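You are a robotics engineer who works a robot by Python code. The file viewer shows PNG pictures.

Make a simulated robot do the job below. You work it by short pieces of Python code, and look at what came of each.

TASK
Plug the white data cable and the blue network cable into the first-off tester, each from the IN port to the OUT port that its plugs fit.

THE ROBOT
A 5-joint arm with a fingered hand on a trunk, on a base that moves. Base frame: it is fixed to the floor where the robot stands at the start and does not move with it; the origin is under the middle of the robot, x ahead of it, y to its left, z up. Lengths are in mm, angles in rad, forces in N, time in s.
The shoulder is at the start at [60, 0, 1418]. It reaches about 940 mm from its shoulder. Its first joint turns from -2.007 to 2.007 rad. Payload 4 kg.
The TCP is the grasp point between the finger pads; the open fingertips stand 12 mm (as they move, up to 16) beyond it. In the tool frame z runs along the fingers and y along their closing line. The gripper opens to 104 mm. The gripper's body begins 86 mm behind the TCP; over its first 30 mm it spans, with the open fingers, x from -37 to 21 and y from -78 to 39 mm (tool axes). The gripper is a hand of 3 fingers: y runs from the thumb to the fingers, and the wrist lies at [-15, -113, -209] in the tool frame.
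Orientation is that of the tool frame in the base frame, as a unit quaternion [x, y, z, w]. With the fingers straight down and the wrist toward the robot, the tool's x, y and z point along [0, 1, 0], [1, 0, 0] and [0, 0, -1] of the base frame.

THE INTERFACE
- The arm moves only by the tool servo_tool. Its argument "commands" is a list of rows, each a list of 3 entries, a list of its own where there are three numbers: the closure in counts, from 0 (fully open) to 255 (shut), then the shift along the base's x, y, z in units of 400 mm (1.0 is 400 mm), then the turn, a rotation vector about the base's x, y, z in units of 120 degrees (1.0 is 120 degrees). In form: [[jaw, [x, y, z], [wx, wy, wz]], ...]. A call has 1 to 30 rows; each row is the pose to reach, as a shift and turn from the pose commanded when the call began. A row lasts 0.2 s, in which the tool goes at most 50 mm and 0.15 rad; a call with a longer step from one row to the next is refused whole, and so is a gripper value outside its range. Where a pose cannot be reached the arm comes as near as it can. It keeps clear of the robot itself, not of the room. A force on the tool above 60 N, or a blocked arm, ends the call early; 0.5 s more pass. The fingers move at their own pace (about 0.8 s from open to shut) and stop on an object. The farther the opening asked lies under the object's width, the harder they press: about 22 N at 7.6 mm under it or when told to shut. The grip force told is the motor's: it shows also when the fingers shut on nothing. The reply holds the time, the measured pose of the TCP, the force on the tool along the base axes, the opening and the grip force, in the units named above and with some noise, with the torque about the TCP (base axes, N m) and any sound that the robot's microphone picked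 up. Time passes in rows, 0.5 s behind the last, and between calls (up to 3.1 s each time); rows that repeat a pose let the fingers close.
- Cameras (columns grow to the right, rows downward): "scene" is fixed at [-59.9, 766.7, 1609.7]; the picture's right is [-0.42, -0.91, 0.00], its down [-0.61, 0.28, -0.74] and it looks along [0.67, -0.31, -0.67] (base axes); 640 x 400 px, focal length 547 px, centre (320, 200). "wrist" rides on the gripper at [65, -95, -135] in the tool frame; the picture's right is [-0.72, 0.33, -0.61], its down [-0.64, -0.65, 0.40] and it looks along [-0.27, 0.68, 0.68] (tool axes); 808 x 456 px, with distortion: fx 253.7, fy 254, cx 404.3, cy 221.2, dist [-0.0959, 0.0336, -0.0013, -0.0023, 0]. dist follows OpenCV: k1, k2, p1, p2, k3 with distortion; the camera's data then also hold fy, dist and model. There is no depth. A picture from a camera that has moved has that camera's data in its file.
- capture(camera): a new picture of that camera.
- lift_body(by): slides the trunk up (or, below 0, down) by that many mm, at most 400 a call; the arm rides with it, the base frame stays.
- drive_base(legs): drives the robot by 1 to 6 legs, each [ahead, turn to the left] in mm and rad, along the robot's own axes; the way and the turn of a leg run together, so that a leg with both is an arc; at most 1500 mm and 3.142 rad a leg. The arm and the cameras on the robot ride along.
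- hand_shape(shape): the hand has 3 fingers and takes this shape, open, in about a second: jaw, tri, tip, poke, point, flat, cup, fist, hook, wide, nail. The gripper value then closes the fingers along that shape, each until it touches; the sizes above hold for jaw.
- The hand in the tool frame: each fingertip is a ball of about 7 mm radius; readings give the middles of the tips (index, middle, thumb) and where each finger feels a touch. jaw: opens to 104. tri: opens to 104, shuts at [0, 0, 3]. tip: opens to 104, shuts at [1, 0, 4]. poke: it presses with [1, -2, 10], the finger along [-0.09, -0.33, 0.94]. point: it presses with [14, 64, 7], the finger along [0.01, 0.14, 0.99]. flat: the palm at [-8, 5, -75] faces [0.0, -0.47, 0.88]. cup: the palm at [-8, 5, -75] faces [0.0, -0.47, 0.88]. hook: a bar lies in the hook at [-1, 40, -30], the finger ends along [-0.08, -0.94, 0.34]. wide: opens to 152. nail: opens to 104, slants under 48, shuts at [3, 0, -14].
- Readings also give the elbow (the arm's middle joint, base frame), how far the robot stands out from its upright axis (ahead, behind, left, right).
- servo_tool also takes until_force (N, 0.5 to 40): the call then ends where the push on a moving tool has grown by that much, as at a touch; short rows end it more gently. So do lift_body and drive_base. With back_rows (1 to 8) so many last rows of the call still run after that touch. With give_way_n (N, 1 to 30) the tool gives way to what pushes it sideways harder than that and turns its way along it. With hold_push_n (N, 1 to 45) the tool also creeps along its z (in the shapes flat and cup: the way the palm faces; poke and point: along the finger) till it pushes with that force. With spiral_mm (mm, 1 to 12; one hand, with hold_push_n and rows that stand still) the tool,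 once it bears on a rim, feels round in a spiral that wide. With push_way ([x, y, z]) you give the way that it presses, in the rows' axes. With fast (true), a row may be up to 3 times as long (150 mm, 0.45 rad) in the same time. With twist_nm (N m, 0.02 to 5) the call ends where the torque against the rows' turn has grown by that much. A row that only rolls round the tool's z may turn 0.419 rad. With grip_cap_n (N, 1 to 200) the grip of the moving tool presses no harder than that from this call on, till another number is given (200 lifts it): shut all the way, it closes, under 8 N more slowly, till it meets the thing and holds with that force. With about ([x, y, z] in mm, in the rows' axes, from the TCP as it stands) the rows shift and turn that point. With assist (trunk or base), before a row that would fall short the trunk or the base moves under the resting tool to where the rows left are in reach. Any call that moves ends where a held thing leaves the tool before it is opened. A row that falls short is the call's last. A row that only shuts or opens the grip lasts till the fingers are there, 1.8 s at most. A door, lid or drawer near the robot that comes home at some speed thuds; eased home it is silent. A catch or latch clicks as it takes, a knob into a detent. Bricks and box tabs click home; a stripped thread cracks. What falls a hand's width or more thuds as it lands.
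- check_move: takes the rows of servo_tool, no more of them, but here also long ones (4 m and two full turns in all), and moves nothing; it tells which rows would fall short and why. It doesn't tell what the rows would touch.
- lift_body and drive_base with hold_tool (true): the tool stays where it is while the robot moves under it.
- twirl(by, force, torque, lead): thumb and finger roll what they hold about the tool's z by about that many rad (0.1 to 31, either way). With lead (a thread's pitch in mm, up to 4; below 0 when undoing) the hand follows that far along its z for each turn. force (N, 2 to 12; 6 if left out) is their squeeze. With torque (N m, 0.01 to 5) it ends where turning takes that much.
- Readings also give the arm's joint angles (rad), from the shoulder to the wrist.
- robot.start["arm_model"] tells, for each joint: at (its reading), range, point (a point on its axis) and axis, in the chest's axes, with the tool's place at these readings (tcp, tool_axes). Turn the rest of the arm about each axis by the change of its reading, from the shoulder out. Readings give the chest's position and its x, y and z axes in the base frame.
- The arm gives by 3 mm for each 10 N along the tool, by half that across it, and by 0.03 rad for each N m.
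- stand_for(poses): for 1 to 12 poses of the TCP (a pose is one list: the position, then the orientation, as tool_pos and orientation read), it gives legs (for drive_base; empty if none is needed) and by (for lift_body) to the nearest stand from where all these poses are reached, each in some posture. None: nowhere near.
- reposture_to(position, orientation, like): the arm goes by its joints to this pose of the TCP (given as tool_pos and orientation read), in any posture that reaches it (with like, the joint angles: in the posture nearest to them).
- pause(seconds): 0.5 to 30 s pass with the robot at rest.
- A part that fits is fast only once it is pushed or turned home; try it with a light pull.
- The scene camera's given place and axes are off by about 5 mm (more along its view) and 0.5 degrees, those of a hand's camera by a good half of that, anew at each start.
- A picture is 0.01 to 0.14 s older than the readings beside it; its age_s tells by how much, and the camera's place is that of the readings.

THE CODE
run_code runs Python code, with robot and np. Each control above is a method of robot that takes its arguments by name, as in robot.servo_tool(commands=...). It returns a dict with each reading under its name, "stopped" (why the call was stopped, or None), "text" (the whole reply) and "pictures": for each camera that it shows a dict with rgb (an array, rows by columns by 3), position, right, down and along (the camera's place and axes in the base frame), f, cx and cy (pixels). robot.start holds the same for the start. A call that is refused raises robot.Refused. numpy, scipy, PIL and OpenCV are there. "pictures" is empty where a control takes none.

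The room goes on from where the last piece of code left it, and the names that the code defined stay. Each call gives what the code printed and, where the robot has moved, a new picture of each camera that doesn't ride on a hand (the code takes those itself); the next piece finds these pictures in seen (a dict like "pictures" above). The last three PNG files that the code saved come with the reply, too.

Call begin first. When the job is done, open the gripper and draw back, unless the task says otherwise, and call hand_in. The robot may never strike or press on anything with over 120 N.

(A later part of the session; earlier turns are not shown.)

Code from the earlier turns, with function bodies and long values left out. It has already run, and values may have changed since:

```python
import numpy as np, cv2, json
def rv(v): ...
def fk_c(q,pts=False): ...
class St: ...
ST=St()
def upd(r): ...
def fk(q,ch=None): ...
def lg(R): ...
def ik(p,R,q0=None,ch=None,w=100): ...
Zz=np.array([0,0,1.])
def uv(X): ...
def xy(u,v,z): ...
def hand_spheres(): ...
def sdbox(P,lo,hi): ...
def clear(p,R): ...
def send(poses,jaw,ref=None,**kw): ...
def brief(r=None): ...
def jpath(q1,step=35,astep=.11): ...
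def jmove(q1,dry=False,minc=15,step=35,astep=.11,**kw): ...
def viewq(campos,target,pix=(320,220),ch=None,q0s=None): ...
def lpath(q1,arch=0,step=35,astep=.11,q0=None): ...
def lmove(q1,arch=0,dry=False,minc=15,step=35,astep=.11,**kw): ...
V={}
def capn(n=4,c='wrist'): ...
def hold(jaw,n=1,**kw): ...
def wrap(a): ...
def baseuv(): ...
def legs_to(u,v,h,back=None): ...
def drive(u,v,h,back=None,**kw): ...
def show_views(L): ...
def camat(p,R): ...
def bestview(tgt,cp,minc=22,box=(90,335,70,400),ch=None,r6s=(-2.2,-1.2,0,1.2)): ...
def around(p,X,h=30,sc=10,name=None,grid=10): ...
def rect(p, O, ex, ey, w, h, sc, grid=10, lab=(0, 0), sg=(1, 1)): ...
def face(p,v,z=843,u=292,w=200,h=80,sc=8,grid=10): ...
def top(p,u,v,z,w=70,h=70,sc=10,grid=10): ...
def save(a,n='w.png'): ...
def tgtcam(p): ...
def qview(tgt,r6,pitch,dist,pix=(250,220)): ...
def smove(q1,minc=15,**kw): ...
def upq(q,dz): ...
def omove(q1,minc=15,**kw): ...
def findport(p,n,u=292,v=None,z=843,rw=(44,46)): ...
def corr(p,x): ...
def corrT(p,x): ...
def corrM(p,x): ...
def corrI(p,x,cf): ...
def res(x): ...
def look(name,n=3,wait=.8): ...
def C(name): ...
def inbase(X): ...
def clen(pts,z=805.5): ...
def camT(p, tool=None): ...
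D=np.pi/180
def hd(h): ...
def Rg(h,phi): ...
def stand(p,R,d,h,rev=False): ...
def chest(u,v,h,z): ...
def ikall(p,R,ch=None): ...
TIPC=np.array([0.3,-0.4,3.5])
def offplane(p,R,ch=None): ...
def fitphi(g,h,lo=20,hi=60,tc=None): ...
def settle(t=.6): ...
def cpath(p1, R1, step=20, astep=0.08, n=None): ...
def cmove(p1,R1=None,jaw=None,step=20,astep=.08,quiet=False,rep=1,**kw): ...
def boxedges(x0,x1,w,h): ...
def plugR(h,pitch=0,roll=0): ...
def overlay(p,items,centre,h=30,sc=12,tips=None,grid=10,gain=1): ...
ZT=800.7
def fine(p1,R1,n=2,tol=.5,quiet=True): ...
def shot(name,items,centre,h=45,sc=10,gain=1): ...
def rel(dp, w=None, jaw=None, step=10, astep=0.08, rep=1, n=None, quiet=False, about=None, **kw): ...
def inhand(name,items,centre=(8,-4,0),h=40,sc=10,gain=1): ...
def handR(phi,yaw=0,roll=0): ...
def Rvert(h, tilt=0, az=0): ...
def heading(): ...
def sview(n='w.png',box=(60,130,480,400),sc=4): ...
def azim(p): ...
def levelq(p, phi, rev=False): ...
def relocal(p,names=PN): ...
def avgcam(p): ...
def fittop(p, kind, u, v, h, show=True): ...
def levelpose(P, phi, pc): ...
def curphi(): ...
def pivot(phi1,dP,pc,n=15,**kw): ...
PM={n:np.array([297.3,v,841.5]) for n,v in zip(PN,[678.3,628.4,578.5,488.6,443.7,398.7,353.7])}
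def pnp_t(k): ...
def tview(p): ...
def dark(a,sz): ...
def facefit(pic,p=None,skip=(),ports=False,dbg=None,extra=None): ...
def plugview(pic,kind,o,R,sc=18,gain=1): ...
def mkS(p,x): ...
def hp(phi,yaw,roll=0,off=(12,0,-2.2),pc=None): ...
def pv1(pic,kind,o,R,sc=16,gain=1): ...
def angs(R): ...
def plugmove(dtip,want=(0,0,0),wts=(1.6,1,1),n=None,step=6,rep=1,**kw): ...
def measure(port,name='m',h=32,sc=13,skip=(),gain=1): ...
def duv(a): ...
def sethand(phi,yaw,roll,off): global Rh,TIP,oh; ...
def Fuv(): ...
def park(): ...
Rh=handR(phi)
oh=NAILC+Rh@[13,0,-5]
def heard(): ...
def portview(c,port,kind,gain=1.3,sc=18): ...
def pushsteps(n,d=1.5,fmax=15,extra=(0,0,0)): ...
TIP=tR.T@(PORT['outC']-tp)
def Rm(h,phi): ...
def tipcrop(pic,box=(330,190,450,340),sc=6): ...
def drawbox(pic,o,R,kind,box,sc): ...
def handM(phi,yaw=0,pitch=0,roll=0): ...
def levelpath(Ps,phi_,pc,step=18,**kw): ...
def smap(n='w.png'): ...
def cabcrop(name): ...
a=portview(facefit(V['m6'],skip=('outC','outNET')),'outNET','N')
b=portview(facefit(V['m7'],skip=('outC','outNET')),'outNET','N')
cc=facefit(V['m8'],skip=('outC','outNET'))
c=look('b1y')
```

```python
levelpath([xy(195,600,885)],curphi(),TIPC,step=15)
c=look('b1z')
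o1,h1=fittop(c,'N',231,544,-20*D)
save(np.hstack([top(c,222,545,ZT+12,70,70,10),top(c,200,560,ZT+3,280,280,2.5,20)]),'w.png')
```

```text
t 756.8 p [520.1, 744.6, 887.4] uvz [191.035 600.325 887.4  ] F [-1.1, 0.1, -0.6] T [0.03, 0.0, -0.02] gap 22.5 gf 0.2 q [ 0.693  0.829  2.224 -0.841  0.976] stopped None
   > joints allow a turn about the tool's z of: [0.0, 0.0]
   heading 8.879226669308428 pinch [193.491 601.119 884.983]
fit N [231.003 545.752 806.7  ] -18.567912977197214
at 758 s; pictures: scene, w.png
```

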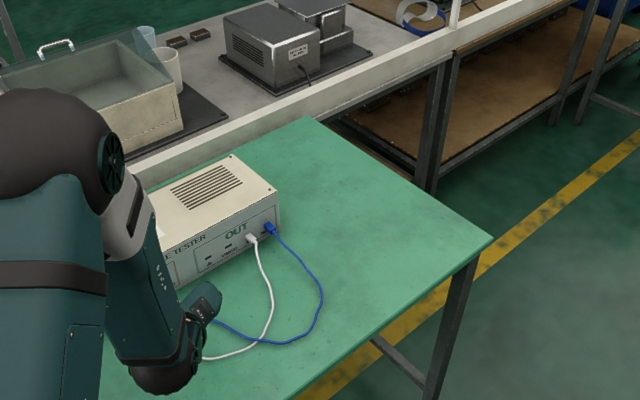

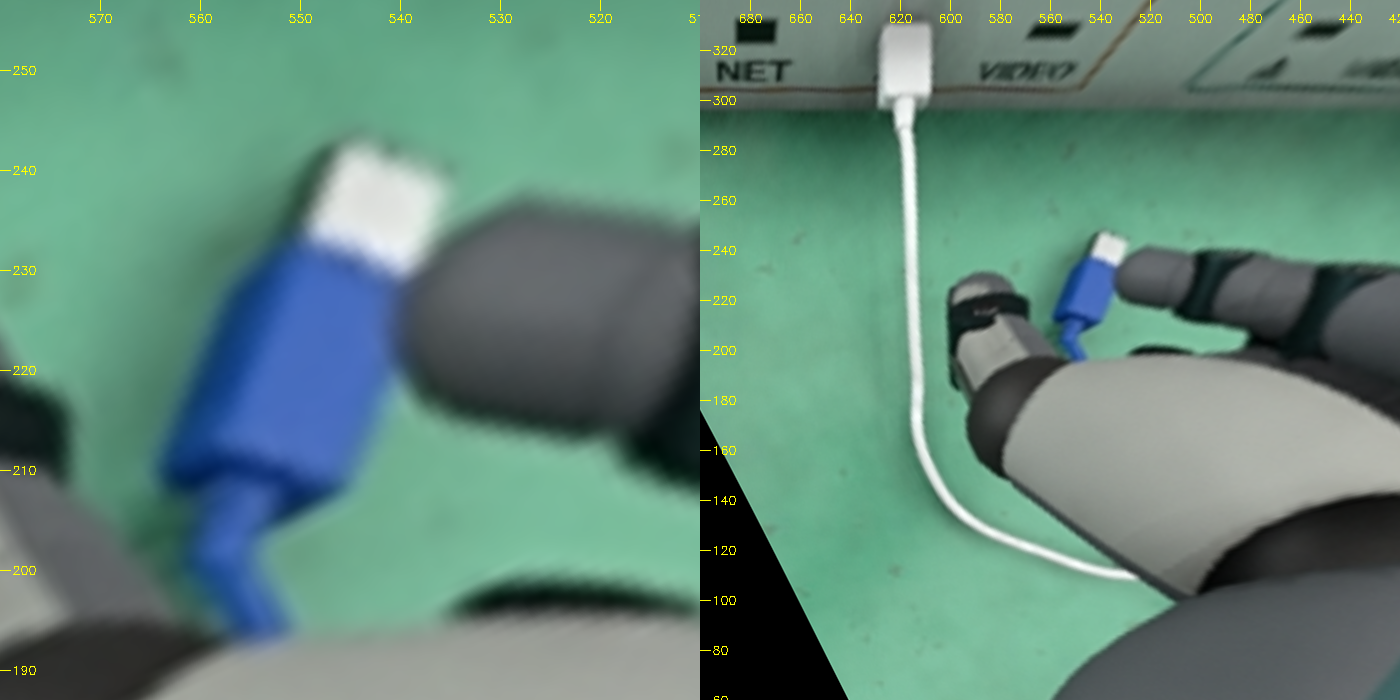

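```python
park()
drive(-520,906,0,back=True)
drive(-520,1206,0,back=False)
print(baseuv())
```

```text
rows 4 min clear [202.416 136.283] err 0.0
t 760.5 p [497.6, 747.9, 1016.2] uvz [ 170.258  609.569 1016.2  ] F [0.9, 0.3, -0.2] T [0.01, -0.01, 0.01] gap 22.5 gf 0.1 q [ 0.695  0.347  2.255 -0.201  0.599] stopped None
   > joints allow a turn about the tool's z of: [0.0, 0.0]
rows 11 min clear [202.603  94.779]
t 763.5 p [502.1, 1093.0, 1015.1] uvz [ 267.638  940.676 1015.1  ] F [-0.3, -1.4, -0.4] T [-0.05, 0.01, -0.02] gap 22.6 gf 0.1 q [ 0.002  0.353  2.25  -0.197  0.593] stopped None
   > joints allow a turn about the tool's z of: [0.0, 0.0]
legs [[-219.67849114285502, 0.0]]
t 765.5 p [284.4, 1033.7, 1015.2] uvz [  42.012  942.268 1015.2  ] F [-0.5, -0.7, 0.1] T [-0.01, -0.03, -0.02] gap 22.6 gf 0.1 q [ 0.002  0.351  2.25  -0.197  0.593] stopped None
base [-527.354  910.817    0.003] [609.0, 286.0, 326.0, 326.0]
legs [[0.0, 1.542888176281778], [295.2747374428576, 0.0], [0.0, -1.5458881762817784]]
t 774.8 p [221.8, 1310.6, 1014.2] uvz [  56.388 1225.792 1014.2  ] F [0.1, 0.2, 0.3] T [0.01, 0.0, -0.01] gap 22.6 gf 0.0 q [ 0.002  0.353  2.248 -0.197  0.593] stopped None
base [-513.447 1194.888   -0.003] [610.0, 286.0, 326.0, 326.0]
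[-513.447 1194.888   -0.003]
at 775 s; pictures: scene
```

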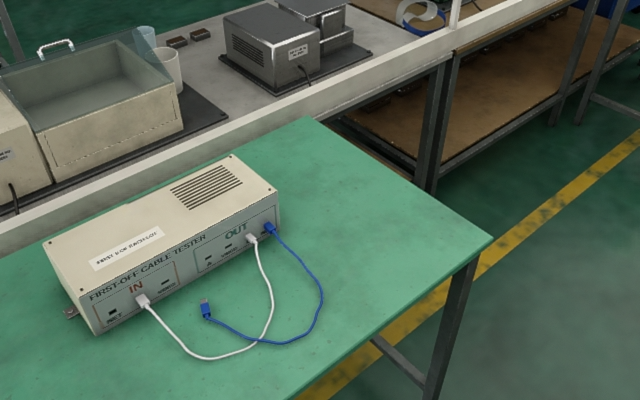

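```python
drive(-306,1200,0,back=False)
PCt=np.array([0.65,-0.45,3.8])
P=xy(297.3-18,678.3+2.2,843); 
fP=fitphi(P,0,20,70,PCt); print('phi at port',fP/D)
for f in (fP,fP+2*D):
    p,R,h=levelpose(xy(219,549,809.5),f,PCt); print(h/D,ikall(p,R),clear(p,R))
p,R,h=levelpose(P,fP,PCt); print(h/D,ikall(p,R))
```

```text
legs [[0.0, 0.027639767728632858], [207.51039559357633, 0.0], [0.0, -0.024639767728632744]]
t 777.2 p [420.2, 1368.4, 1015.6] uvz [ 263.025 1227.959 1015.6  ] F [-0.1, 0.1, -0.4] T [-0.01, 0.0, -0.01] gap 22.6 gf 0.1 q [ 0.002  0.353  2.248 -0.197  0.593] stopped None
base [-304.588 1197.574   -0.01 ] [610.0, 286.0, 326.0, 326.0]
phi at port 43.34083064619445
-9.548240050638052 (array([ 0.992,  1.443,  0.953, -0.206,  1.003]), np.float64(0.0002298093314299718), np.float64(2.261462997508163e-05)) (np.float64(-0.30067438190269513), np.float64(61.6517725384613))
-10.583391824098955 (array([ 0.992,  1.446,  0.967, -0.247,  1.034]), np.float64(0.0002463962270922768), np.float64(2.3822620773069277e-05)) (np.float64(-0.29494454842256346), np.float64(61.27193188657199))
-1.3845633894817761e-11 (array([ 0.825,  1.205,  1.384, -0.398,  1.003]), np.float64(0.0001480292371492553), np.float64(1.3458283754441958e-05))
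at 777 s; pictures: scene
```

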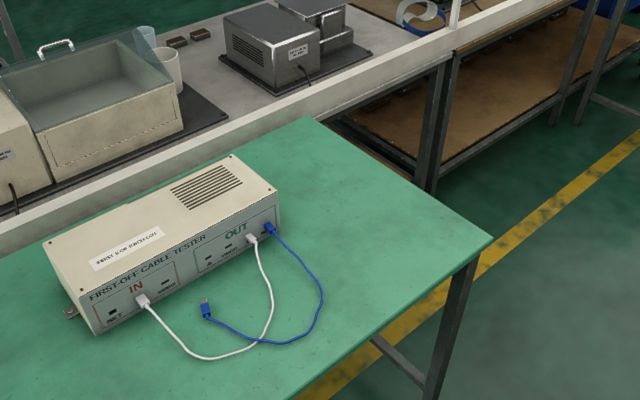

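```python
f1=46*D
p,R,h=levelpose(xy(214,568,838),f1,PCt); q,e,a=ikall(p,R)
jmove(np.r_[q[0],ST.q[1:]])
ST.jaw=183
lmove(q,arch=25)
c=look('b1a'); print(uv(ST.p+ST.R@PCt))
o1,h1=fittop(c,'N',231,545,-19*D)
save(top(c,222,548,ZT+12,70,70,10),'w.png'); save(c['rgb'],'raw.png')
```

```text
rows 15 min clear [202.251 192.281]
t 780.9 p [341.2, 895.9, 1015.3] uvz [  59.554  794.257 1015.3  ] F [0.1, -0.1, 0.0] T [-0.02, 0.0, 0.0] gap 22.6 gf 0.1 q [ 0.981  0.346  2.258 -0.197  0.597] stopped None
   > joints allow a turn about the tool's z of: [0.0, 0.0]
rows 11 min clear [27.908 65.678] err 0.0
t 783.7 p [549.4, 718.6, 842.0] uvz [212.24  567.388 842.   ] F [-0.7, -0.2, 0.6] T [0.01, 0.0, 0.0] gap 28.9 gf 0.0 q [ 0.986  1.316  1.159 -0.316  1.044] stopped None
   > joints allow a turn about the tool's z of: [0.0, 0.0]
[215.409 567.47  840.024]
fit N [232.721 543.854 806.7  ] -26.514135960595077
at 785 s; pictures: scene, w.png, raw.png
```

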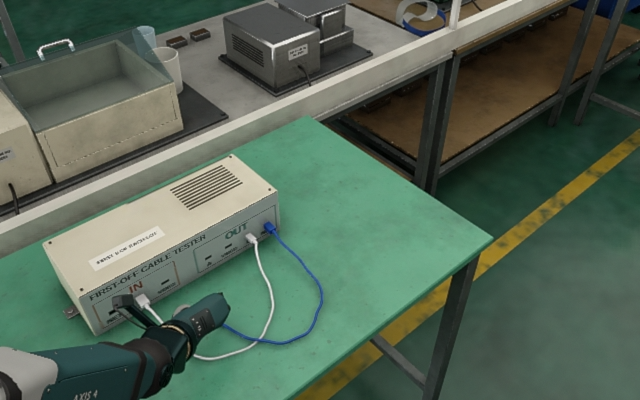

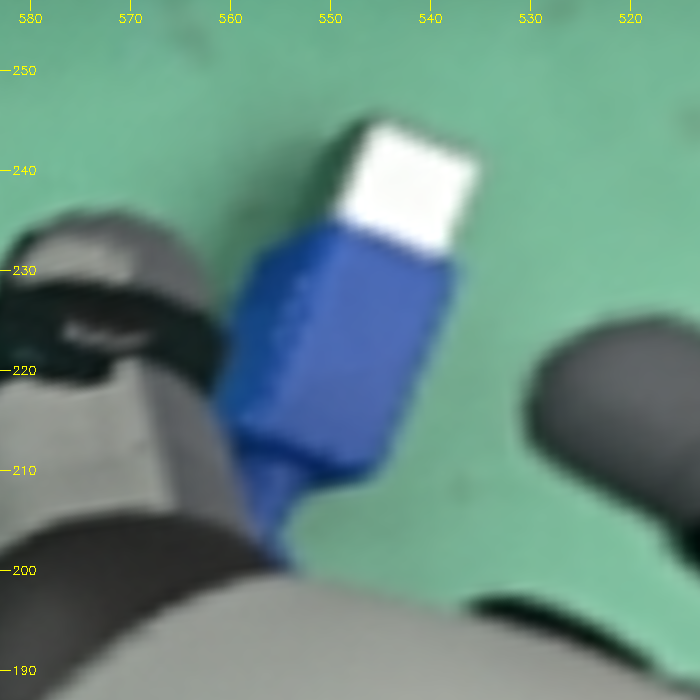

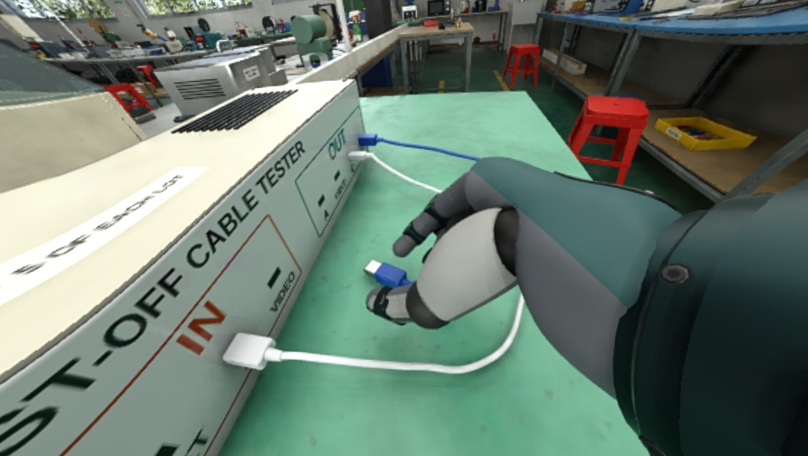

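```python
cur=uv(ST.p+ST.R@PCt)
rel(duv([237.3-cur[0],547-cur[1],-12]),about=PCt,step=5,quiet=True,rep=2)
cur=uv(ST.p+ST.R@PCt)
rel(duv([237.3-cur[0],547-cur[1],811.5-cur[2]]),about=PCt,step=2,rep=2,until_force=3)
print(uv(ST.p+ST.R@PCt),[uv(ST.p+ST.R@np.array(t)) for t in ST.r['fingertips']])
c=look('b1b',n=2); a=top(c,226,548,ZT+12,70,70,10)
rel(duv([1,7,0]),about=PCt,step=.7,rep=2)
c=look('b1c',n=2); b=top(c,226,548,ZT+12,70,70,10)
print(uv(ST.p+ST.R@PCt))
save(np.hstack([a,b]),'w.png')
```

```text
t 788.7 p [576.0, 705.5, 813.3] uvz [234.323 547.601 813.3  ] F [0.6, 0.9, 0.3] T [-0.01, 0.01, -0.03] gap 28.9 gf 0.0 q [ 0.976  1.482  0.888 -0.209  1.049] stopped None
   > mean force: [0.17, -0.3, 0.06]
   > joints allow a turn about the tool's z of: [0.0, 0.0]
[237.542 547.49  811.135] [array([232.515, 525.888, 810.742]), array([194.617, 558.269, 839.678]), array([240.946, 570.092, 811.848])]
t 792.2 p [573.9, 713.3, 811.8] uvz [234.404 555.679 811.8  ] F [0.8, -1.1, 0.0] T [0.02, 0.0, -0.01] gap 32.1 gf 0.0 q [ 0.97   1.47   0.922 -0.232  1.051] stopped None
   > mean force: [0.33, 0.34, -0.17]
   > joints allow a turn about the tool's z of: [0.0, 0.0]
[237.628 555.577 809.641]
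at 793 s; pictures: scene, w.png
```

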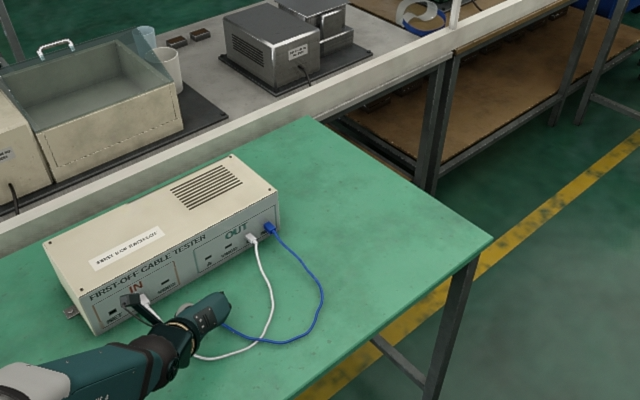

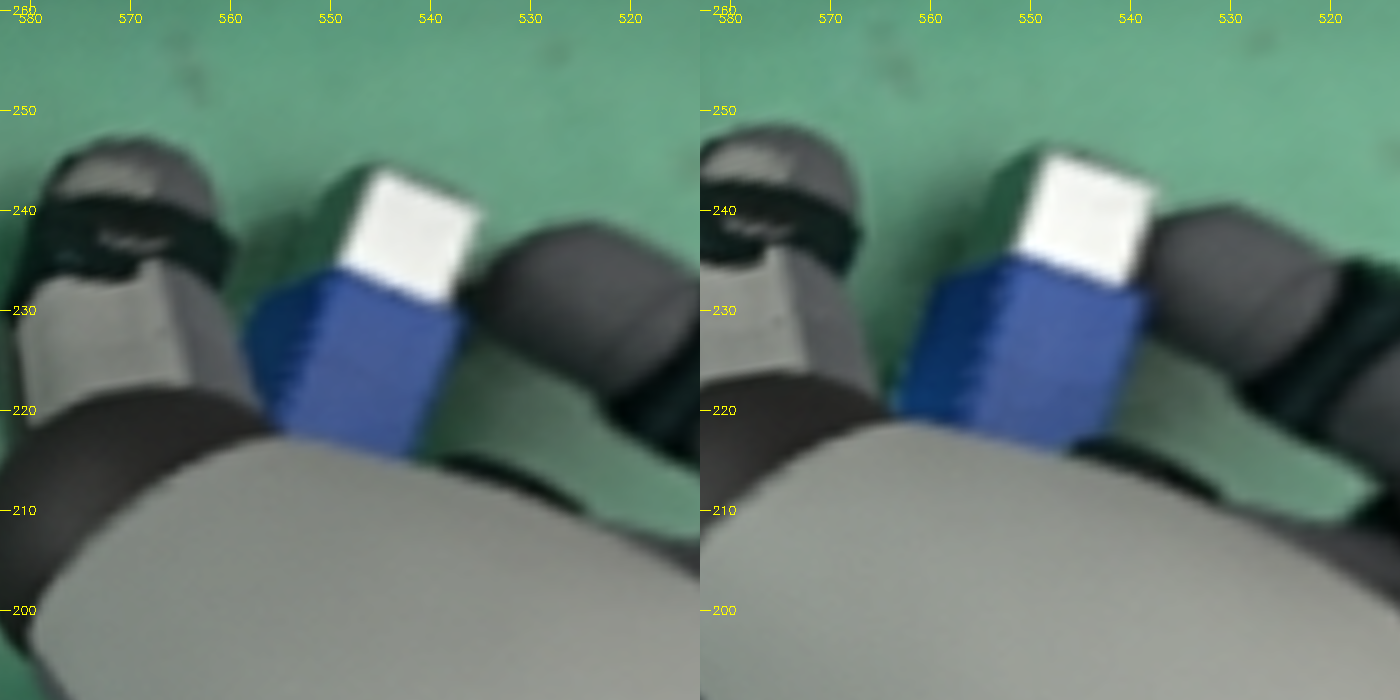

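```python
rel(duv([1.2,3.6,0.3]),about=PCt,step=.7,rep=2)
c=look('b1d',n=2); a=top(c,226,548,ZT+12,70,70,10)
rel(duv([-16,-4,1]),about=PCt,step=2,rep=2)
c=look('b1e',n=3); b=top(c,226,548,ZT+12,70,70,10)
print(uv(ST.p+ST.R@PCt),[uv(ST.p+ST.R@np.array(t)) for t in ST.r['fingertips']])
save(np.hstack([a,b]),'w.png')
```

```text
t 794.9 p [574.7, 716.3, 814.0] uvz [235.983 558.352 814.   ] F [0.0, -0.7, -0.2] T [0.02, -0.04, -0.02] gap 32.1 gf 0.0 q [ 0.965  1.456  0.944 -0.241  1.054] stopped None
   > mean force: [0.0, 0.0, 0.41]
   > joints allow a turn about the tool's z of: [0.0, 0.0]
t 798.0 p [561.7, 709.1, 814.1] uvz [221.523 554.923 814.1  ] F [-0.5, -0.3, 0.4] T [0.0, 0.0, 0.02] gap 32.1 gf 0.0 q [ 0.984  1.435  0.99  -0.265  1.045] stopped None
   > mean force: [-0.18, 0.09, -0.46]
   > joints allow a turn about the tool's z of: [0.0, 0.0]
[224.614 554.722 811.828] [array([219.473, 533.146, 811.482]), array([181.81 , 565.772, 840.45 ]), array([226.91 , 576.922, 812.759])]
at 799 s; pictures: scene, w.png
```

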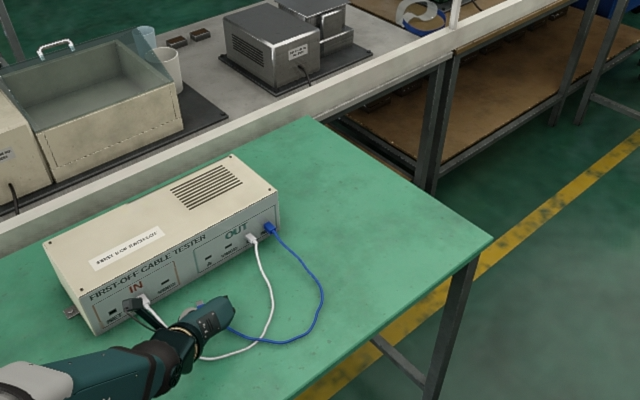

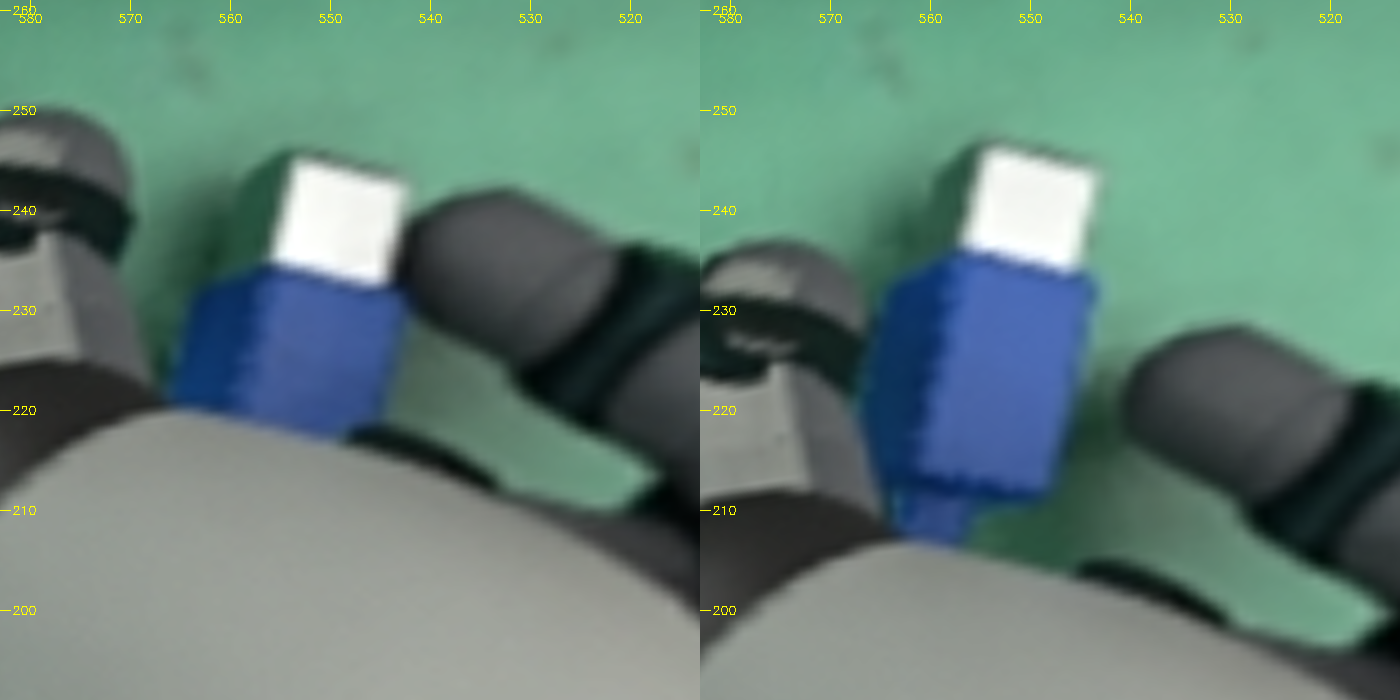

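```python
rel(duv([-2.2,-1.3,0]),about=PCt,quiet=True)
rel(-Zz*7,about=PCt,step=.8,until_force=2.5)
print(uv(ST.p+ST.R@PCt))
hold(255,5,grip_cap_n=5,hold_push_n=3.5,push_way=[0,0,-1]); brief(); print(ST.r['fingertips'])
hold(255,3,grip_cap_n=12)
hold(255,3,grip_cap_n=200); brief(); print(ST.r['fingertips'])
look('b1f',n=3,wait=.5)
KIND='N'; PC=PCt.copy(); FG=curphi()/D; print(FG)
sethand(FG,0,0,(12.5,0.5,-2.4))
save(plugview(V['b1f'],KIND,oh,Rh),'w.png')
```

```text
t 801.7 p [559.6, 707.7, 811.4] uvz [219.123 554.141 811.4  ] F [0.3, -1.2, 0.6] T [0.02, -0.01, -0.01] gap 30.0 gf 0.1 q [ 0.988  1.44   0.988 -0.269  1.044] stopped stopped in row 8: the force on the tool changed by as much as was asked; the commanded pose now lies on the row's line, as far along as the tool got
   > touch: [-, -, [-5.0, -23.8, 12.4]]
   > joints allow a turn about the tool's z of: [0.0, 0.0]
   > stopped in row 8: the force on the tool changed by as much as was asked; the commanded pose now lies on the row's line, as far along as the tool got
[222.335 553.995 809.225]
t 804.2 p [559.3, 706.6, 810.4] uvz [218.538 553.163 810.4  ] F [0.1, -0.1, 3.1] T [0.03, -0.01, -0.02] gap 13.2 gf 4.9 q [ 0.99   1.443  0.984 -0.271  1.044] stopped None
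   > mean force: [-0.55, 0.28, 3.58]
   > touch: [[0.5, 9.4, 4.9], -, [0.4, -8.9, 5.1]]
   > joints allow a turn about the tool's z of: [0.0, 0.0]
[[1.4, 13.3, 3.9], [-8.3, -2.5, -56.0], [0.8, -12.9, 3.3]]
t 805.6 p [559.3, 706.6, 810.4] uvz [218.538 553.163 810.4  ] F [0.5, 0.4, 2.1] T [-0.01, -0.04, -0.02] gap 10.6 gf 21.9 q [ 0.99   1.443  0.984 -0.271  1.044] stopped None
   > mean force: [0.34, 0.2, 2.6]
   > touch: [[0.0, 8.7, 3.7], -, [1.3, -7.2, 3.7]]
   > joints allow a turn about the tool's z of: [0.0, 0.0]
[[0.7, 11.9, 4.5], [-8.5, -3.1, -57.3], [1.1, -11.8, 2.4]]
46.10743836050042
at 806 s; pictures: scene, w.png
```

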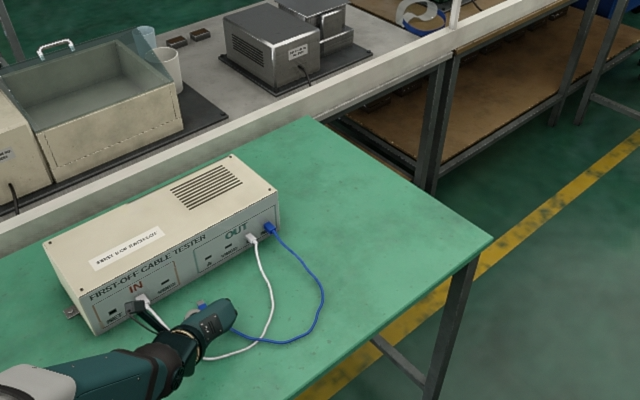

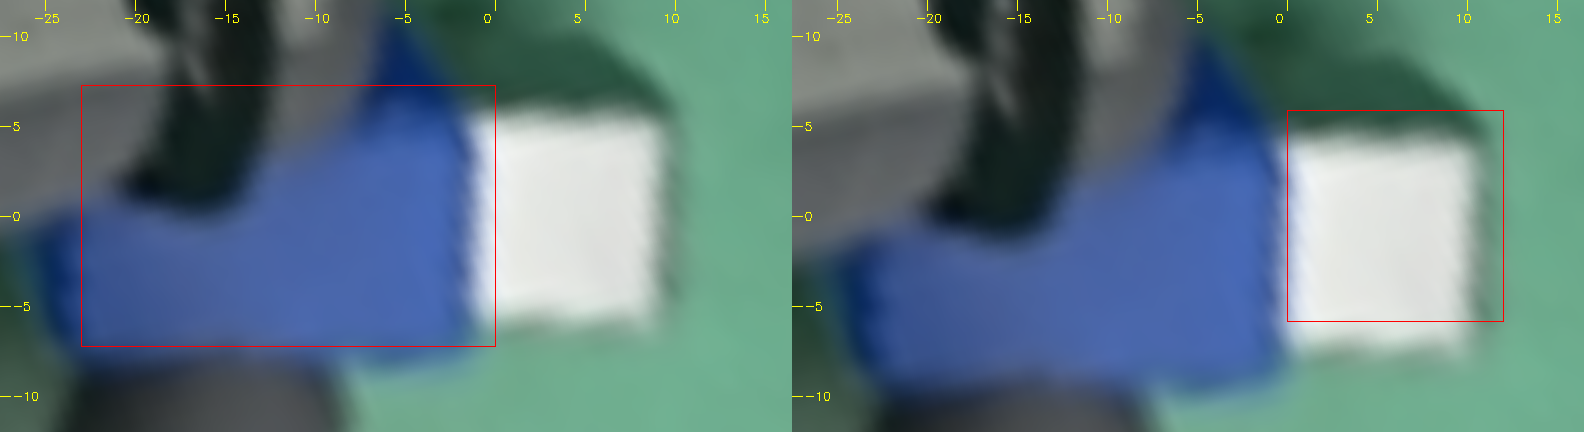

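```python
rel(Zz*8,about=PC,step=2,quiet=True)
levelpath([xy(221,560,858),xy(221,620,864),xy(225,680,860),xy(238,681,846)],FG*D,PC,step=10)
c=look('b1g',n=3,wait=.6); print(ST.r['fingertips'],ST.r['finger_force'],ST.r['finger_gap'])
save(plugview(V['b1g'],KIND,oh,Rh),'w.png'); save(c['rgb'],'raw.png')
```

```text
t 811.9 p [540.6, 833.1, 849.2] uvz [234.638 680.02  849.2  ] F [-0.1, 0.1, -0.5] T [0.0, 0.02, 0.01] gap 10.1 gf 9.6 q [ 0.871  1.154  1.539 -0.539  1.045] stopped None
   > touch: [[0.6, 7.2, 4.6], -, [1.0, -6.7, 3.1]]
   > joints allow a turn about the tool's z of: [0.0, 0.0]
   heading -3.9766858331155994 pinch [237.851 680.238 847.034]
[[-0.9, 13.3, 4.0], [-8.3, -2.5, -59.0], [1.5, -12.0, 3.4]] 10.4 10.1
at 813 s; pictures: scene, w.png, raw.png
```

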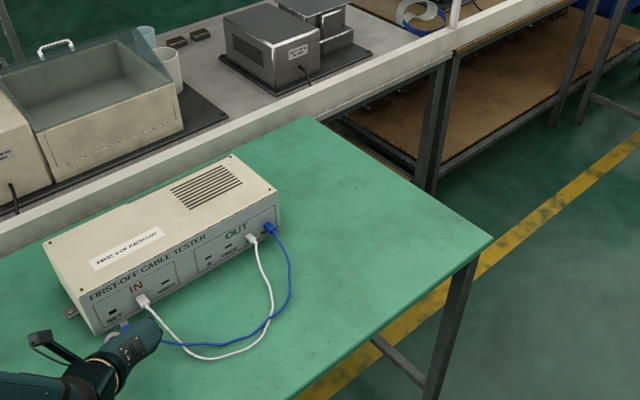

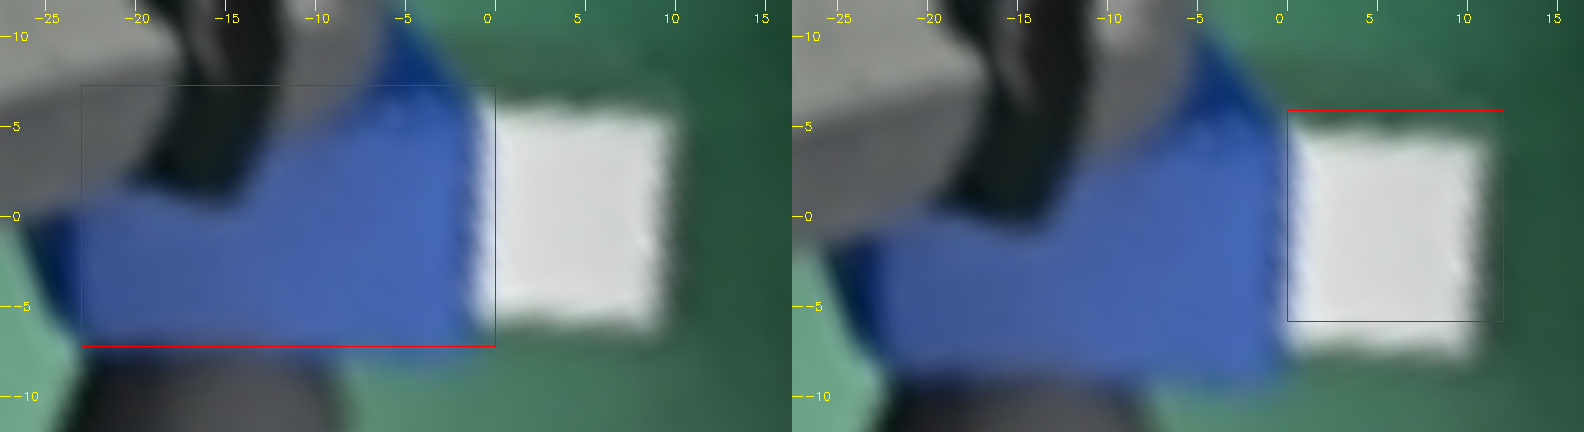

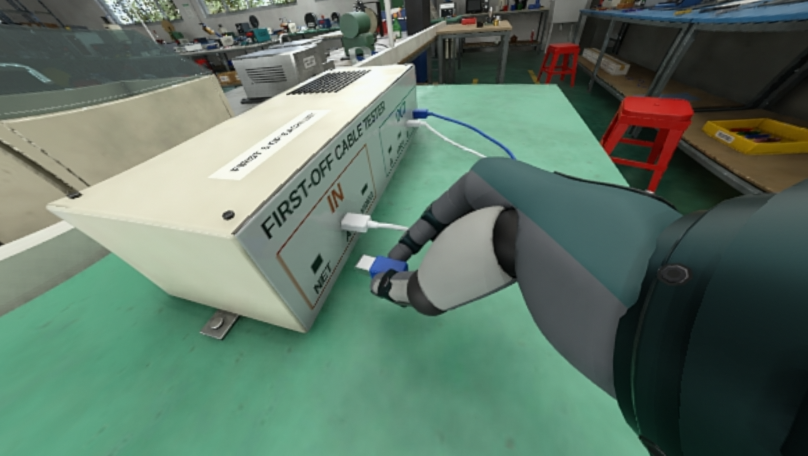

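```python
sethand(FG-3,-1.2,0,(11.9,-0.4,-2.8))
a=plugview(V['b1g'],KIND,oh,Rh)
tip=uv(ST.p+ST.R@TIP); print(tip,angs(ST.R))
tgt=PM['inNET']+np.array([-13,2.0,-1.0])
plugmove(duv(tgt-tip),step=4,rep=2)
im=measure('inNET','n1',h=40,sc=10,skip=('inA',))
save(np.vstack([a,plugview(V['n1'],KIND,oh,Rh)]),'w.png'); save(im,'w2.png'); print(ST.r['fingertips'],ST.r.get('touch'))
```

```text
[261.634 677.686 845.409] [-0.291  3.036 -5.196]
t 814.2 p [560.9, 838.4, 845.2] uvz [255.615 679.651 845.2  ] F [-0.5, -0.6, -0.4] T [0.0, -0.02, 0.0] gap 10.2 gf 10.0 q [ 0.846  1.175  1.449 -0.422  0.983] stopped None
   > mean force: [-0.05, -0.18, -0.23]
   > touch: [[1.5, 8.5, 3.5], -, [0.3, -6.8, 3.1]]
   > joints allow a turn about the tool's z of: [0.0, 0.0]
   plug roll,pitch,yaw [-0.203 -0.925 -1.649]
facefit [ 1.169 -1.915  0.542] [-1.274  0.016 -2.999] rms 0.026
tip - port (u,v,z) [-13.321  -1.303  -0.924] angs [-0.229 -0.946 -1.894] F [0.23, 0.07, -0.09]
[[-0.9, 13.3, 4.0], [-8.3, -2.5, -59.0], [1.1, -12.0, 3.4]] [[0.9, 8.1, 4.0], None, [1.0, -6.3, 3.7]]
at 815 s; pictures: scene, w.png, w2.png
```

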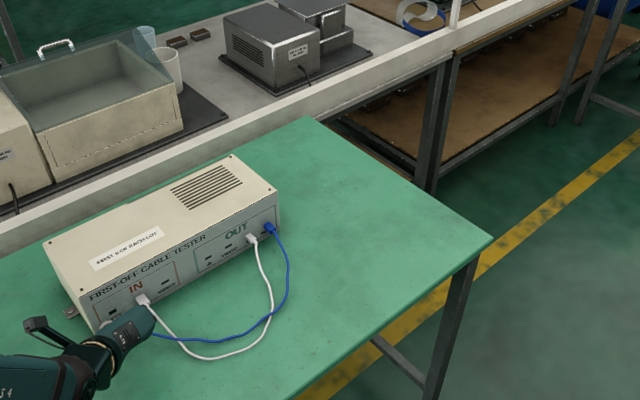

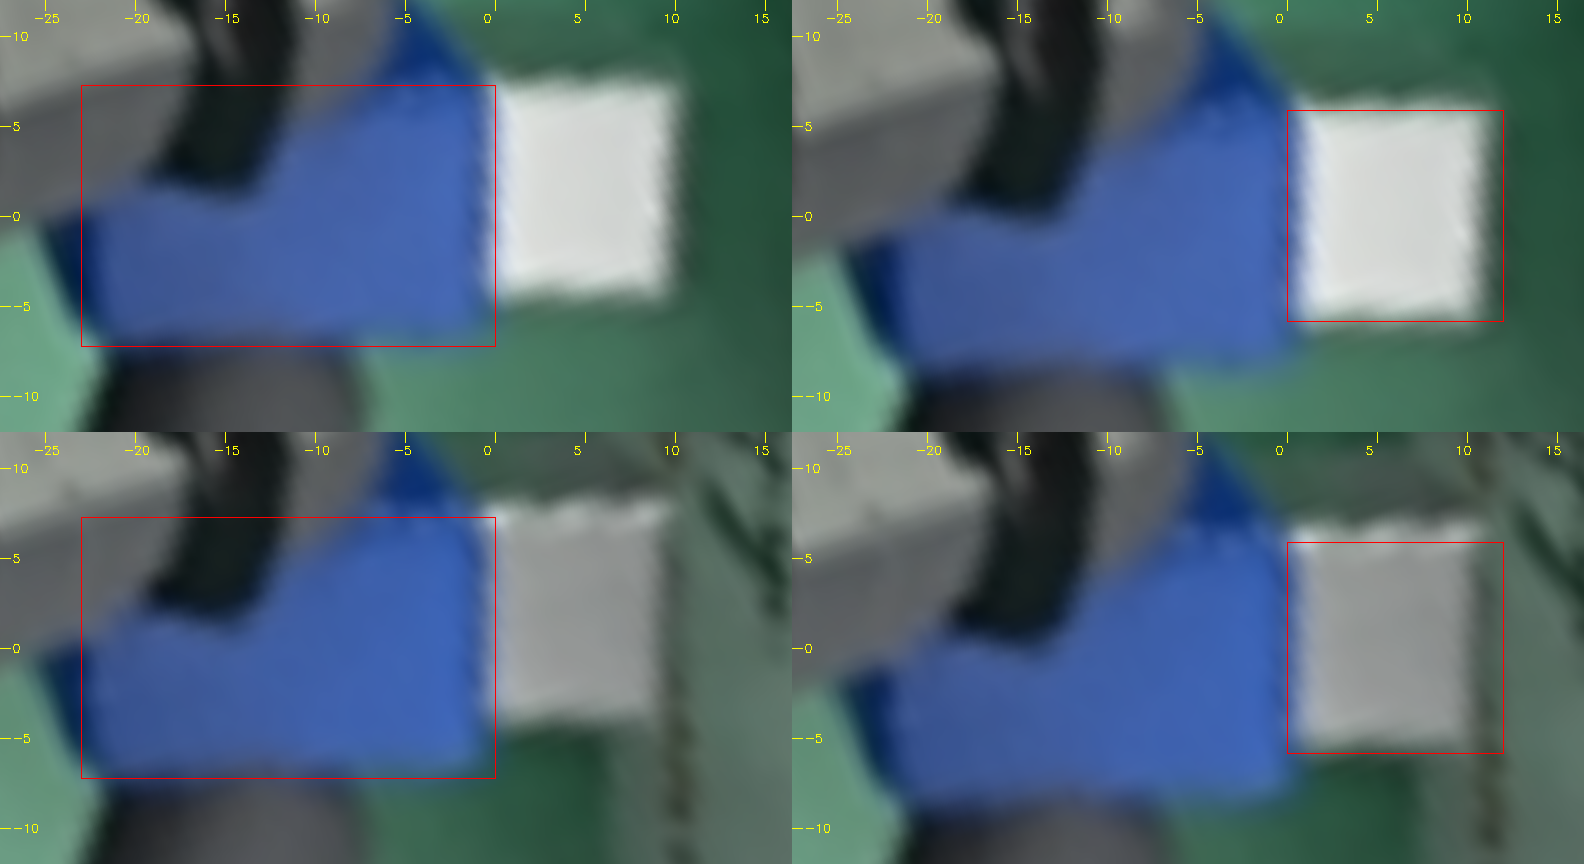

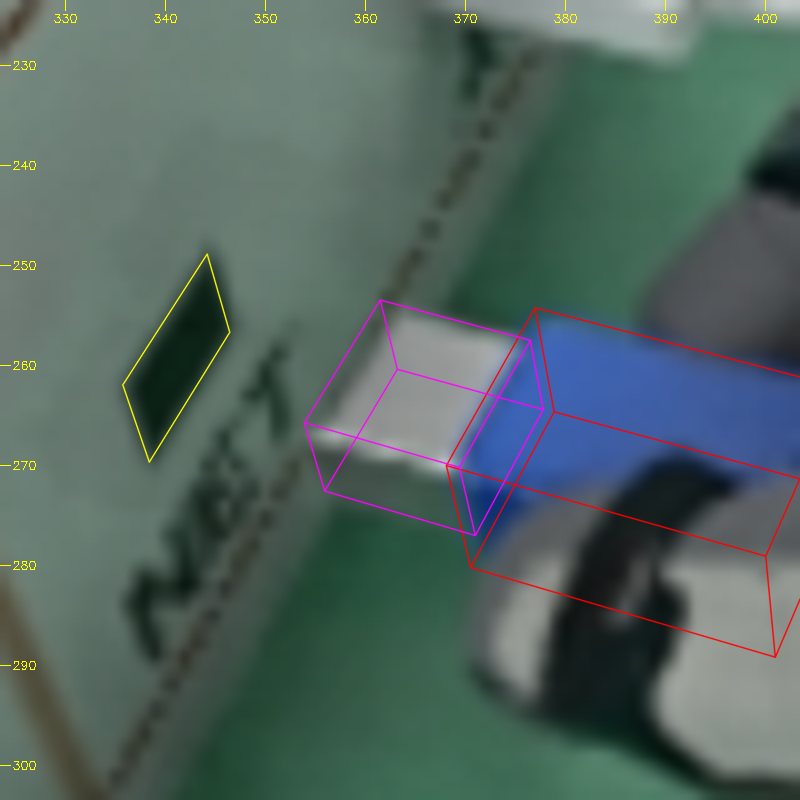

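```python
sethand(FG-1.5,0,0,(11.7,-0.5,-2.8))
tp,tR=ST.c['tool']; e=uv(tp+tR@TIP)-PM['inNET']; print(e)
plugmove(duv(np.array([-3.8,0,0])-e),step=3,rep=2)
im=measure('inNET','n2',h=32,sc=13,skip=('inA',),gain=1.2)
save(plugview(V['n2'],KIND,oh,Rh),'w.png'); save(im,'w2.png')
```

```text
[-13.594  -0.902  -1.54 ]
t 816.5 p [571.3, 845.6, 846.3] uvz [267.571 683.78  846.3  ] F [0.6, 0.3, 0.8] T [0.01, -0.04, -0.01] gap 10.2 gf 9.9 q [ 0.834  1.189  1.433 -0.442  1.009] stopped None
   > mean force: [0.26, 0.1, -0.09]
   > touch: [[0.6, 8.0, 3.9], -, [1.1, -7.0, 3.1]]
   > joints allow a turn about the tool's z of: [0.0, 0.0]
   plug roll,pitch,yaw [-0.339 -0.687 -0.658]
facefit [ 0.439 -2.747  0.587] [-0.182 -2.116 -3.215] rms 0.027
tip - port (u,v,z) [-2.783  0.924  0.251] angs [-0.322 -0.532 -0.853] F [0.06, -0.38, 0.12]
at 817 s; pictures: scene, w.png, w2.png
```

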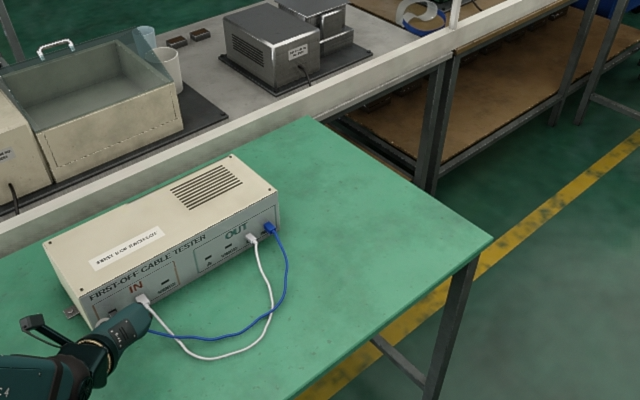

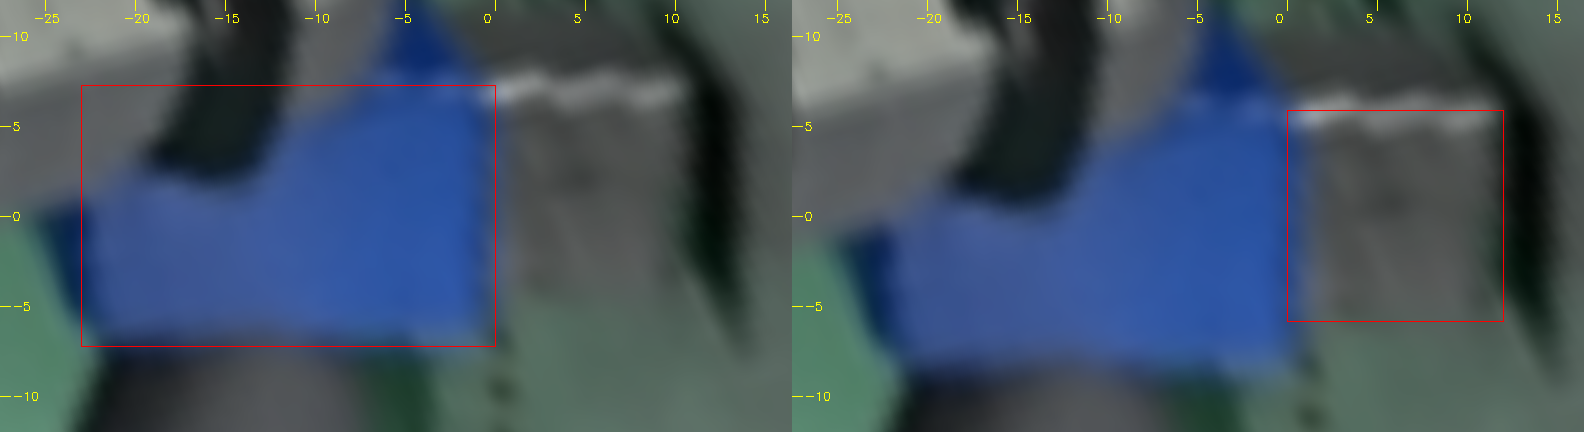

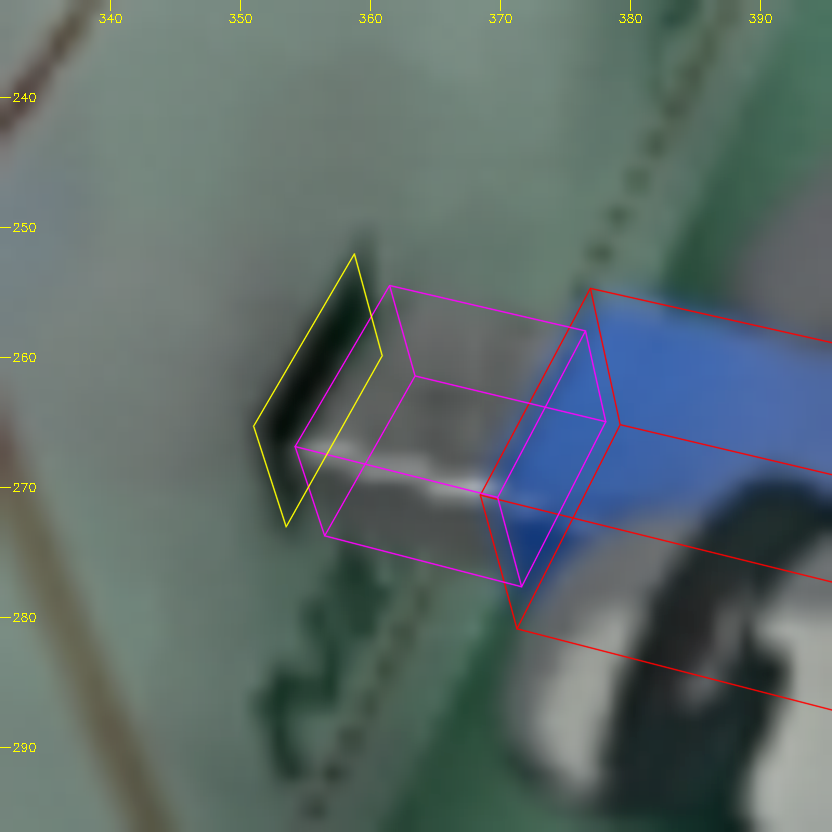

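```python
rel(duv([0,-1.1,0]),about=TIP,rep=2,quiet=True)
im=measure('inNET','n3',h=32,sc=13,skip=('inA',),gain=1.2)
e=ST.e.copy(); p0=uv(ST.p+ST.R@TIP)
rel(duv([8,-np.clip(e[1],-1,1)*.7,-np.clip(e[2],-1,1)*.7]),about=TIP,step=.4,until_force=2.5)
print('moved',uv(ST.p+ST.R@TIP)-p0)
im2=measure('inNET','n4',h=32,sc=13,skip=('inA',),gain=1.2); print(Fuv())
save(plugview(V['n4'],KIND,oh,Rh),'w.png'); save(np.hstack([im,im2]),'w2.png')
```

```text
facefit [-0.158 -2.993 -0.103] [-0.122 -2.584 -3.522] rms 0.027
tip - port (u,v,z) [-3.486  0.209  0.185] angs [-0.321 -0.59  -0.878] F [0.24, -0.03, -0.22]
t 822.8 p [576.0, 842.9, 845.9] uvz [271.369 679.913 845.9  ] F [-0.5, -0.7, -0.6] T [0.0, 0.0, 0.02] gap 11.4 gf 14.4 q [ 0.831  1.197  1.41  -0.428  1.011] stopped stopped in row 18: the force on the tool changed by as much as was asked; the commanded pose now lies on the row's line, as far along as the tool got
   > touch: [[0.6, 7.8, 3.7], -, [1.8, -7.0, 3.4]]
   > joints allow a turn about the tool's z of: [0.0, 0.0]
   > stopped in row 18: the force on the tool changed by as much as was asked; the commanded pose now lies on the row's line, as far along as the tool got
moved [ 4.129 -3.132 -0.201]
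facefit [ 1.119 -1.506  0.406] [-1.565 -1.249 -4.173] rms 0.028
tip - port (u,v,z) [ 2.053 -1.242 -0.178] angs [-0.275 -0.528 -0.761] F [-0.8, -0.37, 0.2]
[-0.87  -0.141  0.2  ]
at 824 s; pictures: scene, w.png, w2.png
```

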